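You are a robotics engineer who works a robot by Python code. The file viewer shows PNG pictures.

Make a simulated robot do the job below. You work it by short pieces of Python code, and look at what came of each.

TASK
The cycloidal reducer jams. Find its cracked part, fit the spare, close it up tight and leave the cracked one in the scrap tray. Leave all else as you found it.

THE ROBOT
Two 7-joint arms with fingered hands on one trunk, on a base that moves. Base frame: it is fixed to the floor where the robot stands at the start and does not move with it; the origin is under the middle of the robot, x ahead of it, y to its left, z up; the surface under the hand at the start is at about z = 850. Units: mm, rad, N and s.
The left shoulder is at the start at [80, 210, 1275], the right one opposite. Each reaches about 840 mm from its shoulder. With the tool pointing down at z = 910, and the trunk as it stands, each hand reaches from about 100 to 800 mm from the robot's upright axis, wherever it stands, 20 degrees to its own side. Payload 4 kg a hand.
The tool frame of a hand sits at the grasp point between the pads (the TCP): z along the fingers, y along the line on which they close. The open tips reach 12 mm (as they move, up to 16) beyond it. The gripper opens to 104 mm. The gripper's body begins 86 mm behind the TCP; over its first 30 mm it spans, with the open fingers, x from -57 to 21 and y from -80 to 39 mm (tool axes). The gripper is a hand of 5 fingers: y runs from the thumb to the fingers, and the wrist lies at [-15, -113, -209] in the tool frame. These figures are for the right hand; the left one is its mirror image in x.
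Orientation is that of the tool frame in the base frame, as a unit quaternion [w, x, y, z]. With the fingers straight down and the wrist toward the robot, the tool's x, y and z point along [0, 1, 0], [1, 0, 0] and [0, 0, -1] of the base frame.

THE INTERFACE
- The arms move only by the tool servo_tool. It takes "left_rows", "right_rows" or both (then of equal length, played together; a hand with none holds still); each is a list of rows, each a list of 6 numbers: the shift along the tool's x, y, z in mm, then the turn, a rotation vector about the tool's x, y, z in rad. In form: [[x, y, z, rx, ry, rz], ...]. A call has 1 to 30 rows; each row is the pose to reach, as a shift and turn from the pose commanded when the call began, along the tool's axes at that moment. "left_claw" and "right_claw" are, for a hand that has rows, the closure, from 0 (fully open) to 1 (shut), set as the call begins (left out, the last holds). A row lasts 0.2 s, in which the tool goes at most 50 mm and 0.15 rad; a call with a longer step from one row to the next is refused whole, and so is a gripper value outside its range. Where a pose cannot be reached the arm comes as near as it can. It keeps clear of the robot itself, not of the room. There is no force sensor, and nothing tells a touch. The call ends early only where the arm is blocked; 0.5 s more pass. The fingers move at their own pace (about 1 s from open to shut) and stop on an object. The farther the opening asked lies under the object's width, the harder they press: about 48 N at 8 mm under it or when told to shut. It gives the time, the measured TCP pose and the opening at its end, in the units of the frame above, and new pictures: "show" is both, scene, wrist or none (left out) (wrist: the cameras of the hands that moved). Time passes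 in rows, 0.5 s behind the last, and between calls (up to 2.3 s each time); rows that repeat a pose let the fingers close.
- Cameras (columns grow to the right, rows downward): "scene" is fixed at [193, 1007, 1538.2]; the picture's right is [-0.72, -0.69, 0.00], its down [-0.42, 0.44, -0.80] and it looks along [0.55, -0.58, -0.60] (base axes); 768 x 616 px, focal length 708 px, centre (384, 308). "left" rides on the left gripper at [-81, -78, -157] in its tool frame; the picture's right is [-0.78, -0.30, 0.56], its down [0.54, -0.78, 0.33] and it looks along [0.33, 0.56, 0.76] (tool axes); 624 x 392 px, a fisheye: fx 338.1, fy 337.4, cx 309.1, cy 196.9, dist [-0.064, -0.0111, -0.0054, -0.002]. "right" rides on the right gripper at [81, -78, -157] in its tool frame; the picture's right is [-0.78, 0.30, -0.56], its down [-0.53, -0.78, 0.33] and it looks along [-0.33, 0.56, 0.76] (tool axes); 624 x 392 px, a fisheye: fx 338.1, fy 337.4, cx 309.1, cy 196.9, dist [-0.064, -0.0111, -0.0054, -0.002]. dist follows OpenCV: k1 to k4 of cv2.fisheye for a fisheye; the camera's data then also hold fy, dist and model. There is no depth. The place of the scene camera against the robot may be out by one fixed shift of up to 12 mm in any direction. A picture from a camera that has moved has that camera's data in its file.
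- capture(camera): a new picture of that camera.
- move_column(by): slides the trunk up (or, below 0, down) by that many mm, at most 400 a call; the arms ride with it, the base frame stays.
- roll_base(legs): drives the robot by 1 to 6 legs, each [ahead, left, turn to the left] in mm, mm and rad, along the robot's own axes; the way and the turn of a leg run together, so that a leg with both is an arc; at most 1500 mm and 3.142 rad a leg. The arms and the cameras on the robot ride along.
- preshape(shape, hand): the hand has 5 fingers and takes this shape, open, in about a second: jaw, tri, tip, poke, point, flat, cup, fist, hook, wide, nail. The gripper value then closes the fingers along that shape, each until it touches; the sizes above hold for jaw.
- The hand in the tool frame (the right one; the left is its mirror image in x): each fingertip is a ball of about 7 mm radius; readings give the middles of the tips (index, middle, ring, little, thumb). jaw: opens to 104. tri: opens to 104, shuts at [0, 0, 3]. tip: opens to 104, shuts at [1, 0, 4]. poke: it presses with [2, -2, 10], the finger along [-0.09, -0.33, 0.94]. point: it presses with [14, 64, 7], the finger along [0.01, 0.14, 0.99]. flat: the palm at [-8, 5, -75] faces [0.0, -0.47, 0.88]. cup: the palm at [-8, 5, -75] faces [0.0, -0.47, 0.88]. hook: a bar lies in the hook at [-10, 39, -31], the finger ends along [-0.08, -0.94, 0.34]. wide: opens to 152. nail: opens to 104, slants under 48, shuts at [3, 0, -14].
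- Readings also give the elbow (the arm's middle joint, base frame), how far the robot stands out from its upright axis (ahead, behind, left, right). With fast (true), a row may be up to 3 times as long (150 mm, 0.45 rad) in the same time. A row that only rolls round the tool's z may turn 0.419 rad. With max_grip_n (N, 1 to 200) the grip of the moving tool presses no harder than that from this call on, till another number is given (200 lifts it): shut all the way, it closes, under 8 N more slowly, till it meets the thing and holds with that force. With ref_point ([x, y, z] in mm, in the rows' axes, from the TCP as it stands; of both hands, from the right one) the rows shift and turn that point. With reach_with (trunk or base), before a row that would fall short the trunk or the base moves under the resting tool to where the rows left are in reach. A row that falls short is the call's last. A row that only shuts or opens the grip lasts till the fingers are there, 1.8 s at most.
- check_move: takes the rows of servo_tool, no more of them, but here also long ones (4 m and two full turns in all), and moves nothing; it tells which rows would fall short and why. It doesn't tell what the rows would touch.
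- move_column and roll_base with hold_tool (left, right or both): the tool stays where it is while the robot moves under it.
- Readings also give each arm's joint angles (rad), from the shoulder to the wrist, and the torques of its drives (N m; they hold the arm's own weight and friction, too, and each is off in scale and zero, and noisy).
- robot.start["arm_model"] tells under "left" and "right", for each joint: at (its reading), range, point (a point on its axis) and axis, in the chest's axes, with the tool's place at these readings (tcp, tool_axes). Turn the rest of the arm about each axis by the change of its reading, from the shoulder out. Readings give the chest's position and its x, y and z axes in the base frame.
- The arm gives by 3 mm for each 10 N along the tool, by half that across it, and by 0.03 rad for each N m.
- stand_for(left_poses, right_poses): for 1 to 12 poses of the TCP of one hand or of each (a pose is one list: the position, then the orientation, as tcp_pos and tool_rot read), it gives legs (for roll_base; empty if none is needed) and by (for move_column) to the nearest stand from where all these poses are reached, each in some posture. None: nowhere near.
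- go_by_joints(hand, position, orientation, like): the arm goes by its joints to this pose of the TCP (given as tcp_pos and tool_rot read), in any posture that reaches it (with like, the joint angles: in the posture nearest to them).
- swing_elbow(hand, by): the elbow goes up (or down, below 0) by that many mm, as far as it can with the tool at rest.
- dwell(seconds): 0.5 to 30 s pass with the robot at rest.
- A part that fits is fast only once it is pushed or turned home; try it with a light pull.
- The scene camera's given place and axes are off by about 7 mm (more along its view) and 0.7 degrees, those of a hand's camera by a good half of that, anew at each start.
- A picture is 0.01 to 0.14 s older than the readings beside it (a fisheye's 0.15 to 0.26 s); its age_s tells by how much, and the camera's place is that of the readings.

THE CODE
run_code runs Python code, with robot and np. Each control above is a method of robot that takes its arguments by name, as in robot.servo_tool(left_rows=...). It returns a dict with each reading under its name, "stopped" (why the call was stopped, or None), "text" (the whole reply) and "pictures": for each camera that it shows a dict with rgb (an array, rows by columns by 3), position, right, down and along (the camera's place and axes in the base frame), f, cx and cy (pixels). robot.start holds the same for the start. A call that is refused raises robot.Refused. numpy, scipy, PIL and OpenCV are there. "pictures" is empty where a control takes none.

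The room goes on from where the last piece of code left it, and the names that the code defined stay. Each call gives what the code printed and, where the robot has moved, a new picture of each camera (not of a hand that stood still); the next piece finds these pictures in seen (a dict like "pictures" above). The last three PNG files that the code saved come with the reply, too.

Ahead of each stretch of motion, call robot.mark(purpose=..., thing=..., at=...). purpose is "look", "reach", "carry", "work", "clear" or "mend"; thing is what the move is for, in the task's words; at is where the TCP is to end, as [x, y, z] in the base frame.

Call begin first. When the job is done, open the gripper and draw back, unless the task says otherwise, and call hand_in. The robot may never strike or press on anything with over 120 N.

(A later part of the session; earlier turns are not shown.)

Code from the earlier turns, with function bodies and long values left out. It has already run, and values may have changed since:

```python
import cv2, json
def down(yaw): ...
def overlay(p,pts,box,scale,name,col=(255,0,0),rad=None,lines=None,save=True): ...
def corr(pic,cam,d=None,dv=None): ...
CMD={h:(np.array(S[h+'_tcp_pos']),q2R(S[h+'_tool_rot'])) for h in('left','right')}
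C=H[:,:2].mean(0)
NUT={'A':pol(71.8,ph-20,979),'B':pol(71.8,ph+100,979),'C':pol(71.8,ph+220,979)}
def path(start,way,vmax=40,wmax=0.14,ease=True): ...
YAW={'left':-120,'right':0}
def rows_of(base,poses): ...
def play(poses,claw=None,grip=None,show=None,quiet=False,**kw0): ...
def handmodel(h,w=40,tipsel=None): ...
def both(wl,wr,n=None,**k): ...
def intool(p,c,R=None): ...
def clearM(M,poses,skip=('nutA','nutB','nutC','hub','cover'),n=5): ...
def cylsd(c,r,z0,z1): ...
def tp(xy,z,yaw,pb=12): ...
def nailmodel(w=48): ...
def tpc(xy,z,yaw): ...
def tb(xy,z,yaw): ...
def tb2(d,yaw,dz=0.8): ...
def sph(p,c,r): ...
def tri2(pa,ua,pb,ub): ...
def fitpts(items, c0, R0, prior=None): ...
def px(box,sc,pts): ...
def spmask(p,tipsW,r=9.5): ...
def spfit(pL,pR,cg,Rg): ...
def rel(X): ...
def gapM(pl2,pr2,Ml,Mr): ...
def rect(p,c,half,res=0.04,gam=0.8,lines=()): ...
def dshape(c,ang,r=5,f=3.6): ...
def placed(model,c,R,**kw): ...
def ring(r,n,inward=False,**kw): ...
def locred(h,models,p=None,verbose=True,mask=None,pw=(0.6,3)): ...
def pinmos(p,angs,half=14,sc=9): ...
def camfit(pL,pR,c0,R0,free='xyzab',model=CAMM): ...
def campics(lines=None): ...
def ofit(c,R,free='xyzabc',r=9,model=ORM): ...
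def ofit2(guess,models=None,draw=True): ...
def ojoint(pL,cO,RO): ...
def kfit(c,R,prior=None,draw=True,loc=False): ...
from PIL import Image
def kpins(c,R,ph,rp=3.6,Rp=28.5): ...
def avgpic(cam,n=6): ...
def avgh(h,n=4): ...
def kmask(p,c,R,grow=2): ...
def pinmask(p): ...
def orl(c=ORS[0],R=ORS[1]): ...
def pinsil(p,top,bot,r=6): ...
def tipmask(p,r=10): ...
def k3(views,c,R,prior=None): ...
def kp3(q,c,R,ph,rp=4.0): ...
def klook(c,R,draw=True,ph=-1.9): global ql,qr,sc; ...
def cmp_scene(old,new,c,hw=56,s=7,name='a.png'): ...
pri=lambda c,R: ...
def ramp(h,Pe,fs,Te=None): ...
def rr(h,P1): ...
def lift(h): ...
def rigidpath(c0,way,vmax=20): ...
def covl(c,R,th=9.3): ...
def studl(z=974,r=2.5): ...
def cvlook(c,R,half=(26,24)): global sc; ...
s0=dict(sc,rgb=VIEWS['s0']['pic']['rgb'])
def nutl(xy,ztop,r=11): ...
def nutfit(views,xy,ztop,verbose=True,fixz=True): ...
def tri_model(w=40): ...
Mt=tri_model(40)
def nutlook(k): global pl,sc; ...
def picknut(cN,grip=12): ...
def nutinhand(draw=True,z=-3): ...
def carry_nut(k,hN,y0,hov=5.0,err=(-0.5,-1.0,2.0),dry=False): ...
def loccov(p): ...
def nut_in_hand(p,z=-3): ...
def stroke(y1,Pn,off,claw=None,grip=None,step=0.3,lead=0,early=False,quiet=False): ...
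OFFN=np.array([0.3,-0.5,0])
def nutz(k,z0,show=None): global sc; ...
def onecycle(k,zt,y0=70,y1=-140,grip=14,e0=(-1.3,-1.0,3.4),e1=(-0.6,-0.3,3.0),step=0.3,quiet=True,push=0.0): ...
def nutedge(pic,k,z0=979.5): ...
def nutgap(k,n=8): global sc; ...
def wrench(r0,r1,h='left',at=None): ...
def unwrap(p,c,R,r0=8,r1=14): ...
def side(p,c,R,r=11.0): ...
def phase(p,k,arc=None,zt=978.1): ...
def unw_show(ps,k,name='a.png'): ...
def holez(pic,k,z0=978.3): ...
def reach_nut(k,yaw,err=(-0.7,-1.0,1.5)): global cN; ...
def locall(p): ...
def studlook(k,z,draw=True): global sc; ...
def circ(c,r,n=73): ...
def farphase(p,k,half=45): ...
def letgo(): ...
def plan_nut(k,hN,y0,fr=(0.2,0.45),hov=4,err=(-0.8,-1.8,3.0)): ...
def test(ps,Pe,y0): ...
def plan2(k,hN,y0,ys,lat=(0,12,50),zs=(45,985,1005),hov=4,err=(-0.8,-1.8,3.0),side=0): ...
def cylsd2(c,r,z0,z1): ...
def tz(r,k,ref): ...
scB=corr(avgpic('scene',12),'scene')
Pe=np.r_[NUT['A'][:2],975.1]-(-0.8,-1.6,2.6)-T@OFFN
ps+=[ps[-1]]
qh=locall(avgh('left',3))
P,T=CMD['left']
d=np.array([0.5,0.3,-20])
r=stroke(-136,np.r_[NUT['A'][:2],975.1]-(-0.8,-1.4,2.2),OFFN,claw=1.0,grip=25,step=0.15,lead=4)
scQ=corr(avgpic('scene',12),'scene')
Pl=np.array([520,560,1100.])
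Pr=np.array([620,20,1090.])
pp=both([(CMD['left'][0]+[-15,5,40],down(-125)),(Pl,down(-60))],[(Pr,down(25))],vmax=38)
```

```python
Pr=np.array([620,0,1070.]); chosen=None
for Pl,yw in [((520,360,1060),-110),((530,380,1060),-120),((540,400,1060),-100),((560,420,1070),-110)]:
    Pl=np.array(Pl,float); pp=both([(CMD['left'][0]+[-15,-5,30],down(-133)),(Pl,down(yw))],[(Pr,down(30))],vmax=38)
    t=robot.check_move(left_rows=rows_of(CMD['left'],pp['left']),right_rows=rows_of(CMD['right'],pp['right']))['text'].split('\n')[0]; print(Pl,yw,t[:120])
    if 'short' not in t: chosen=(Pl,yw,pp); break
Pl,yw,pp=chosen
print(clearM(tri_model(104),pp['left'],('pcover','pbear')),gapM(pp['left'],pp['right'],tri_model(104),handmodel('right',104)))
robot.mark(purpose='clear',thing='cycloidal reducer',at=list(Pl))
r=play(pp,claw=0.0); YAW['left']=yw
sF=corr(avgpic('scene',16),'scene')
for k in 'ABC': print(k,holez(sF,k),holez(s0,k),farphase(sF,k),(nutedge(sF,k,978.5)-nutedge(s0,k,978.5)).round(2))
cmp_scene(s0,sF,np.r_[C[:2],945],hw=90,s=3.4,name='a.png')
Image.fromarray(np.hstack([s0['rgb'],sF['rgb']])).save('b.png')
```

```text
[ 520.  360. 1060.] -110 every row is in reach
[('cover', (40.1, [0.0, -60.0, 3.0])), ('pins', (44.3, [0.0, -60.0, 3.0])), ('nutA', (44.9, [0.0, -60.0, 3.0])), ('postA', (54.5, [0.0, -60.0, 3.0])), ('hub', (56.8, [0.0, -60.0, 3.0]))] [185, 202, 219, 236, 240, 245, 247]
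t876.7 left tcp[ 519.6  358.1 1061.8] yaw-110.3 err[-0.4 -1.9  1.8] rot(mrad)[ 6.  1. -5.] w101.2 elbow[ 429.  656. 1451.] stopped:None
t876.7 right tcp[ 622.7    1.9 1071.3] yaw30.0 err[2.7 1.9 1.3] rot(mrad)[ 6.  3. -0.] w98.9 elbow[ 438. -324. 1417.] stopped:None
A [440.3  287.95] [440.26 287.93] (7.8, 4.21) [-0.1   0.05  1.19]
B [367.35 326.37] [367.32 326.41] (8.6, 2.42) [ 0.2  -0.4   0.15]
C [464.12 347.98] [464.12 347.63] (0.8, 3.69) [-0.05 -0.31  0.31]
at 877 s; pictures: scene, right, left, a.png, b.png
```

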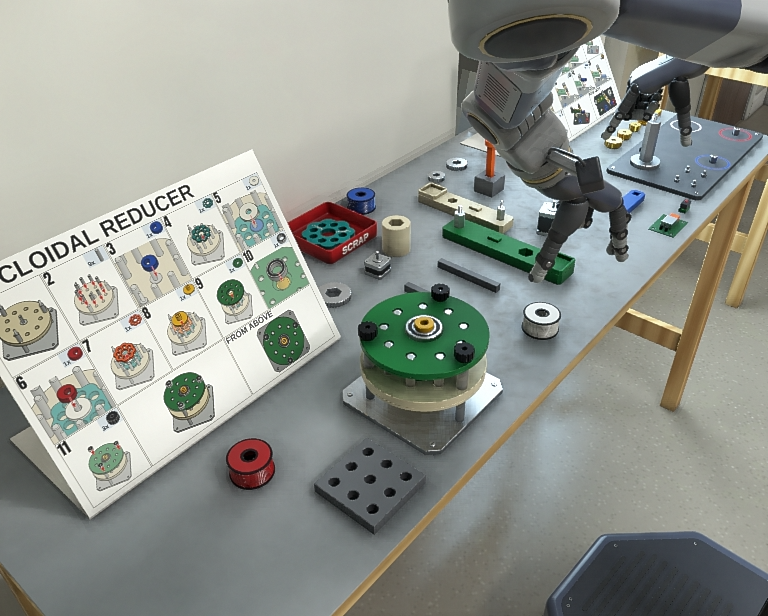

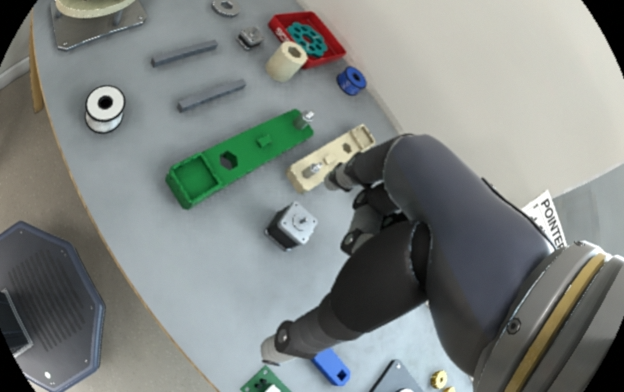

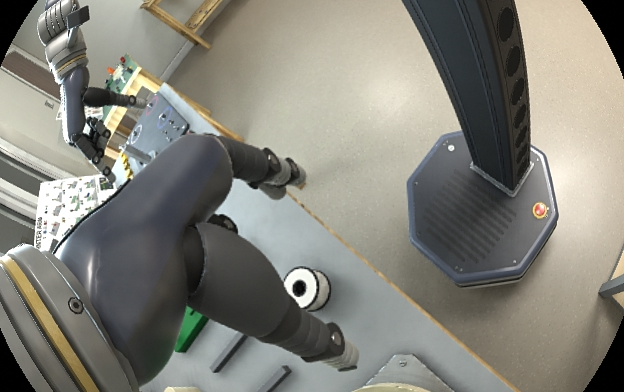

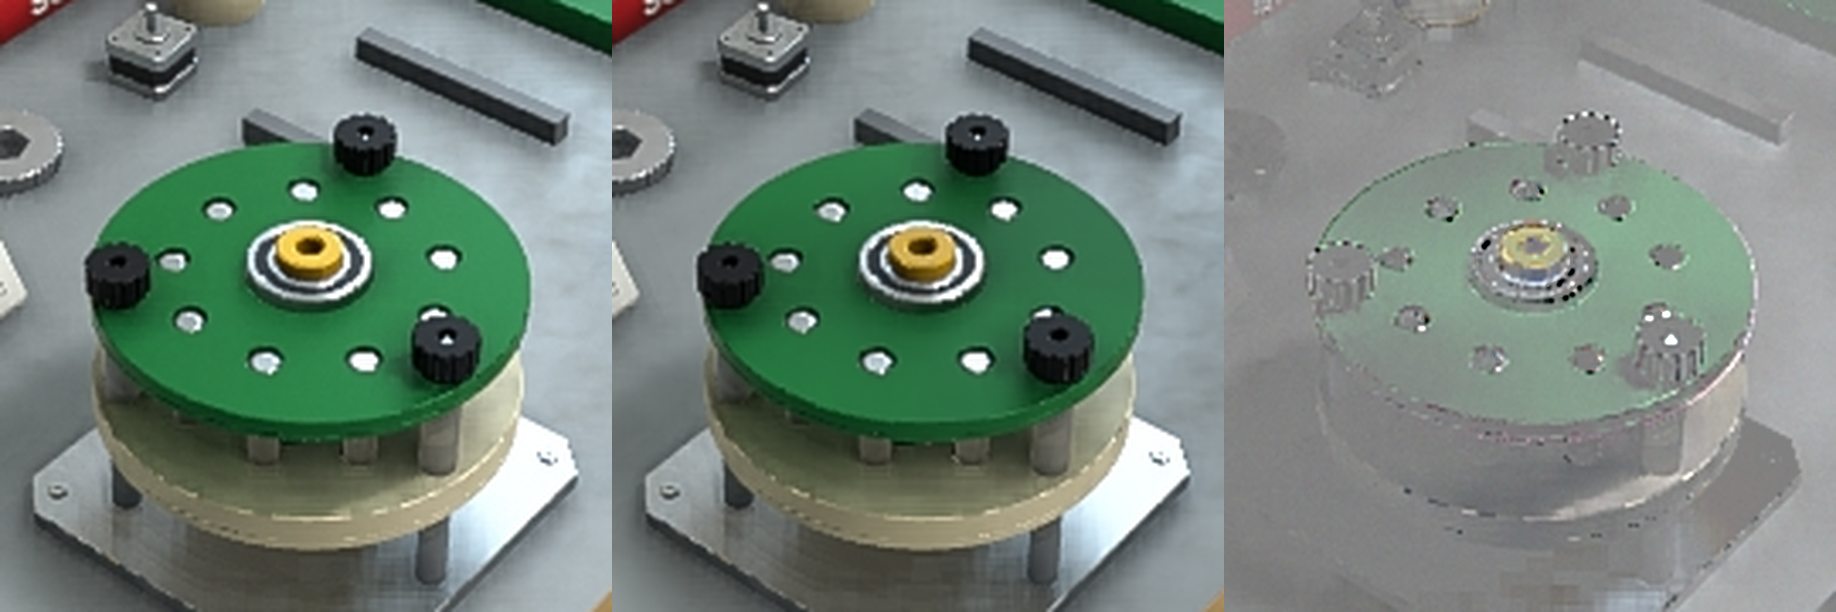

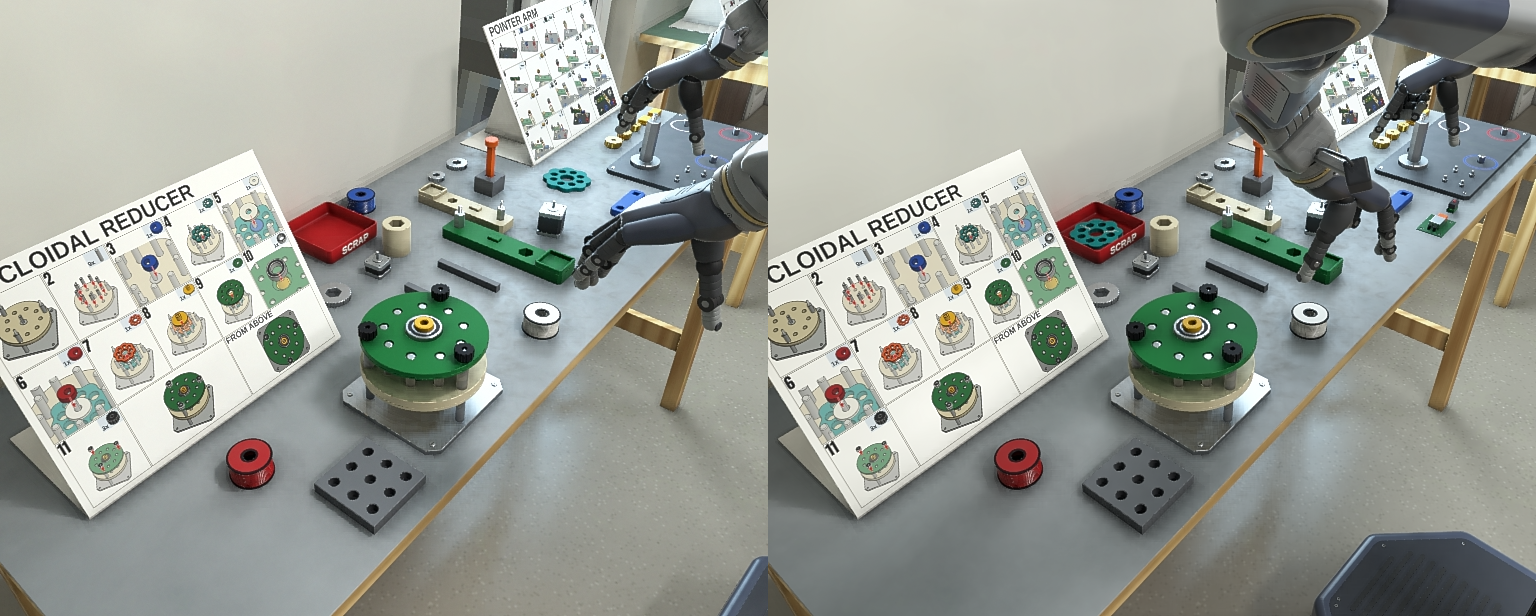

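```python
a=s0['rgb'].astype(float); b=sF['rgb'].astype(float); g=np.median(a.mean(2)/(b.mean(2)+1))
d=np.clip(128+1.5*(a-b*g),0,255).astype(np.uint8)
Image.fromarray(cv2.resize(d,None,fx=1.8,fy=1.8,interpolation=cv2.INTER_CUBIC)).save('a.png')
cmp_scene(s0,sF,np.r_[C[:2],968],hw=26,s=11,name='b.png')
overlay(sF,None,(275,180,425,290),7,'c.png')
```

```text
at 877 s; pictures: a.png, b.png, c.png
```

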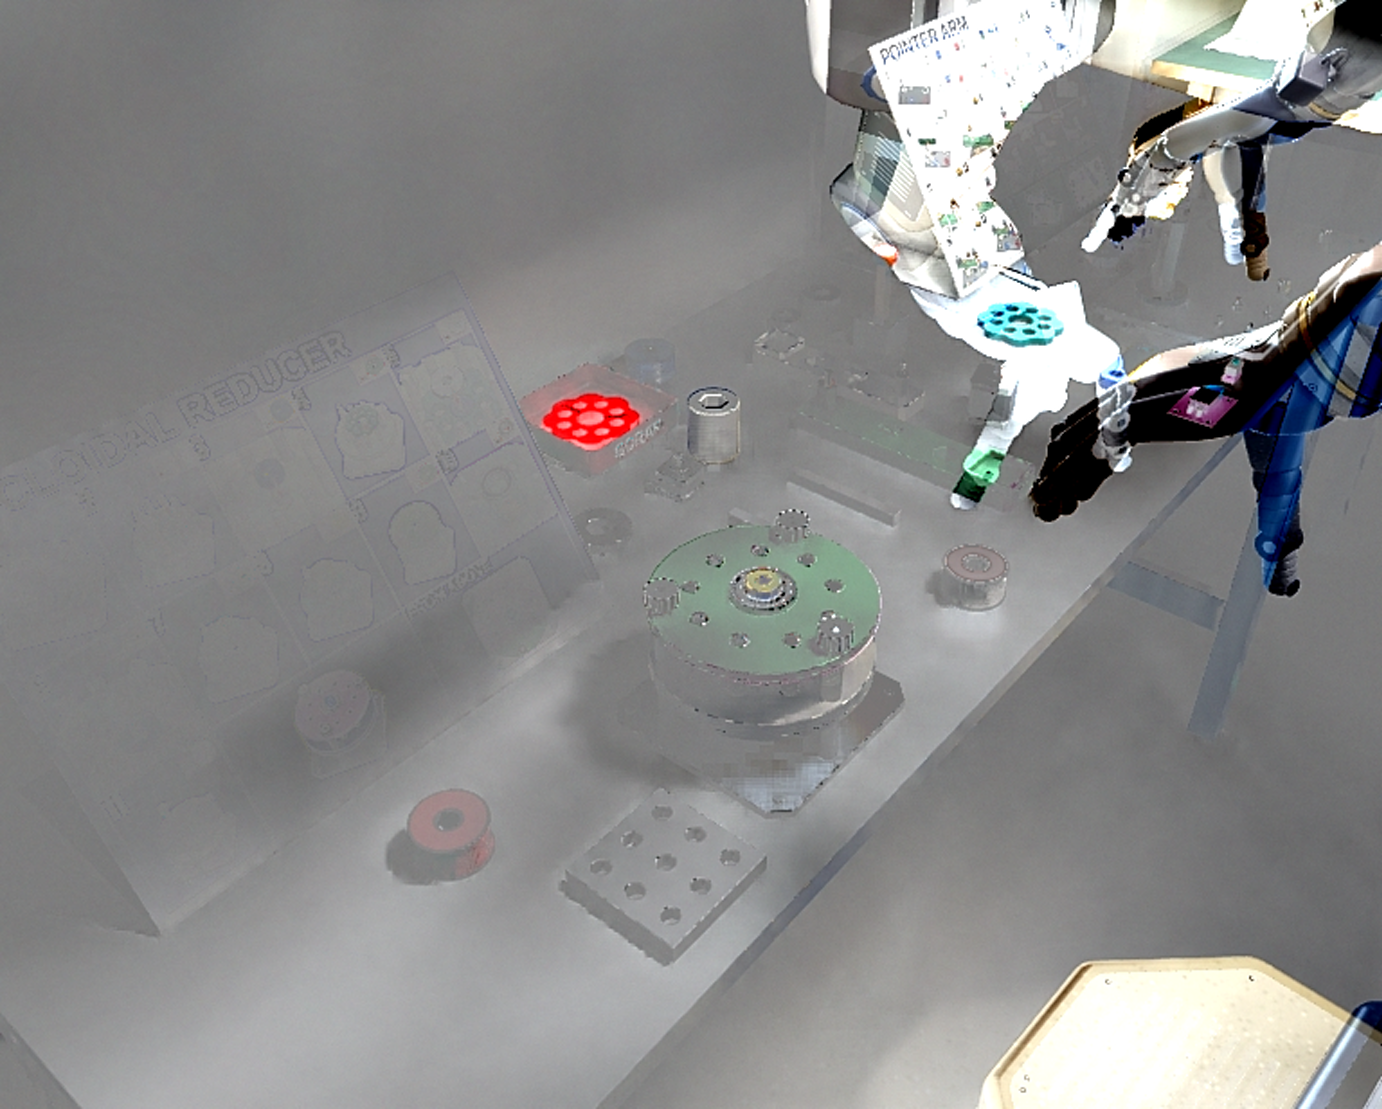

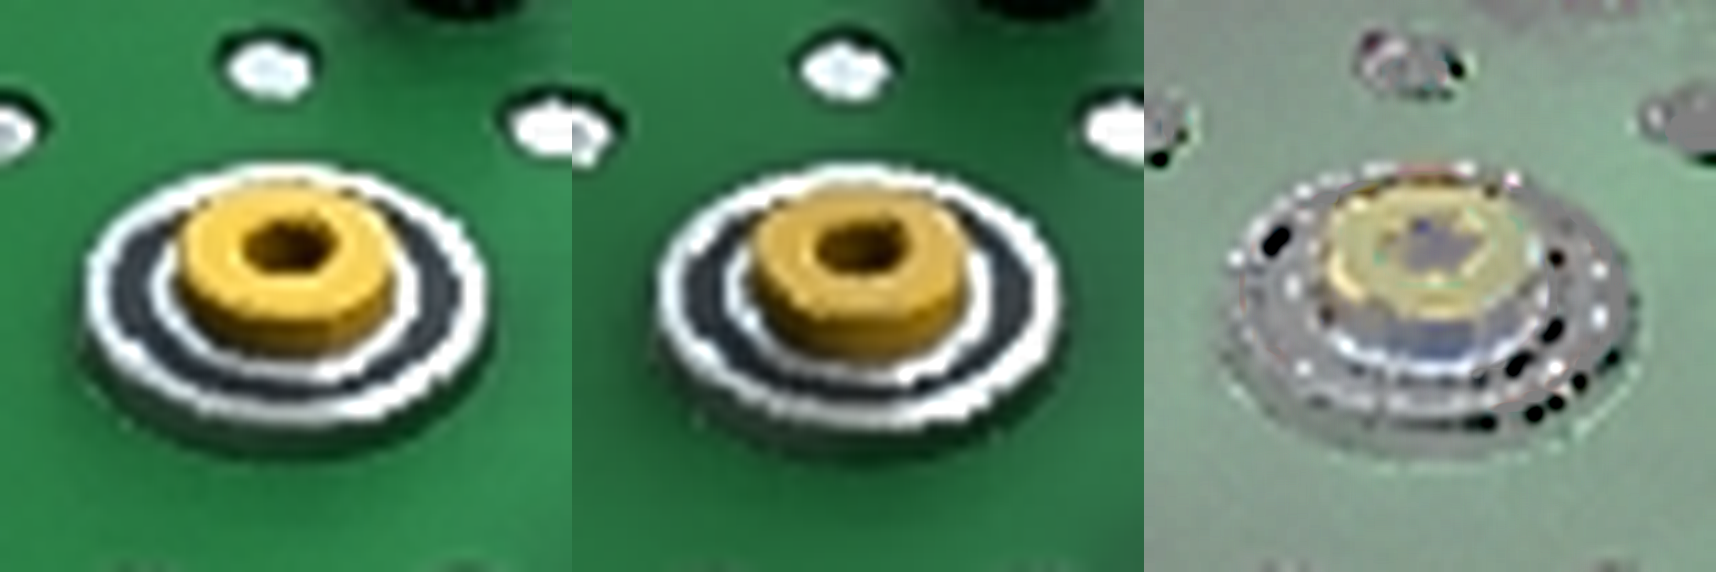

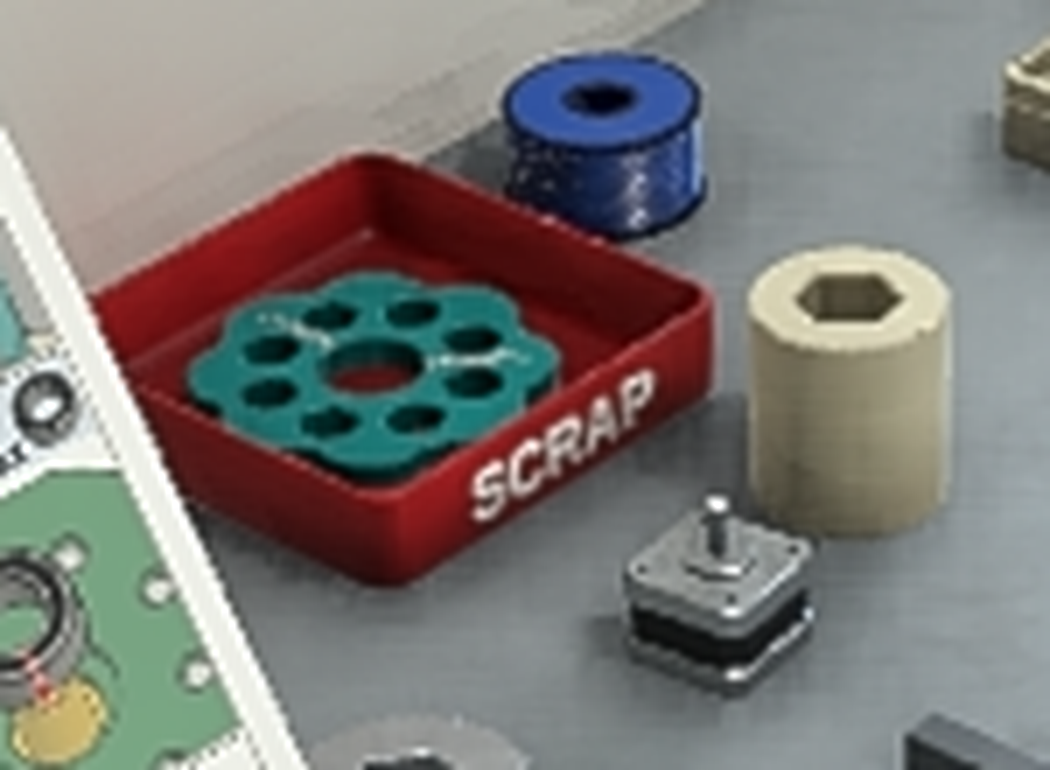

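Request:
hand_in()

```text
Handed in.
```

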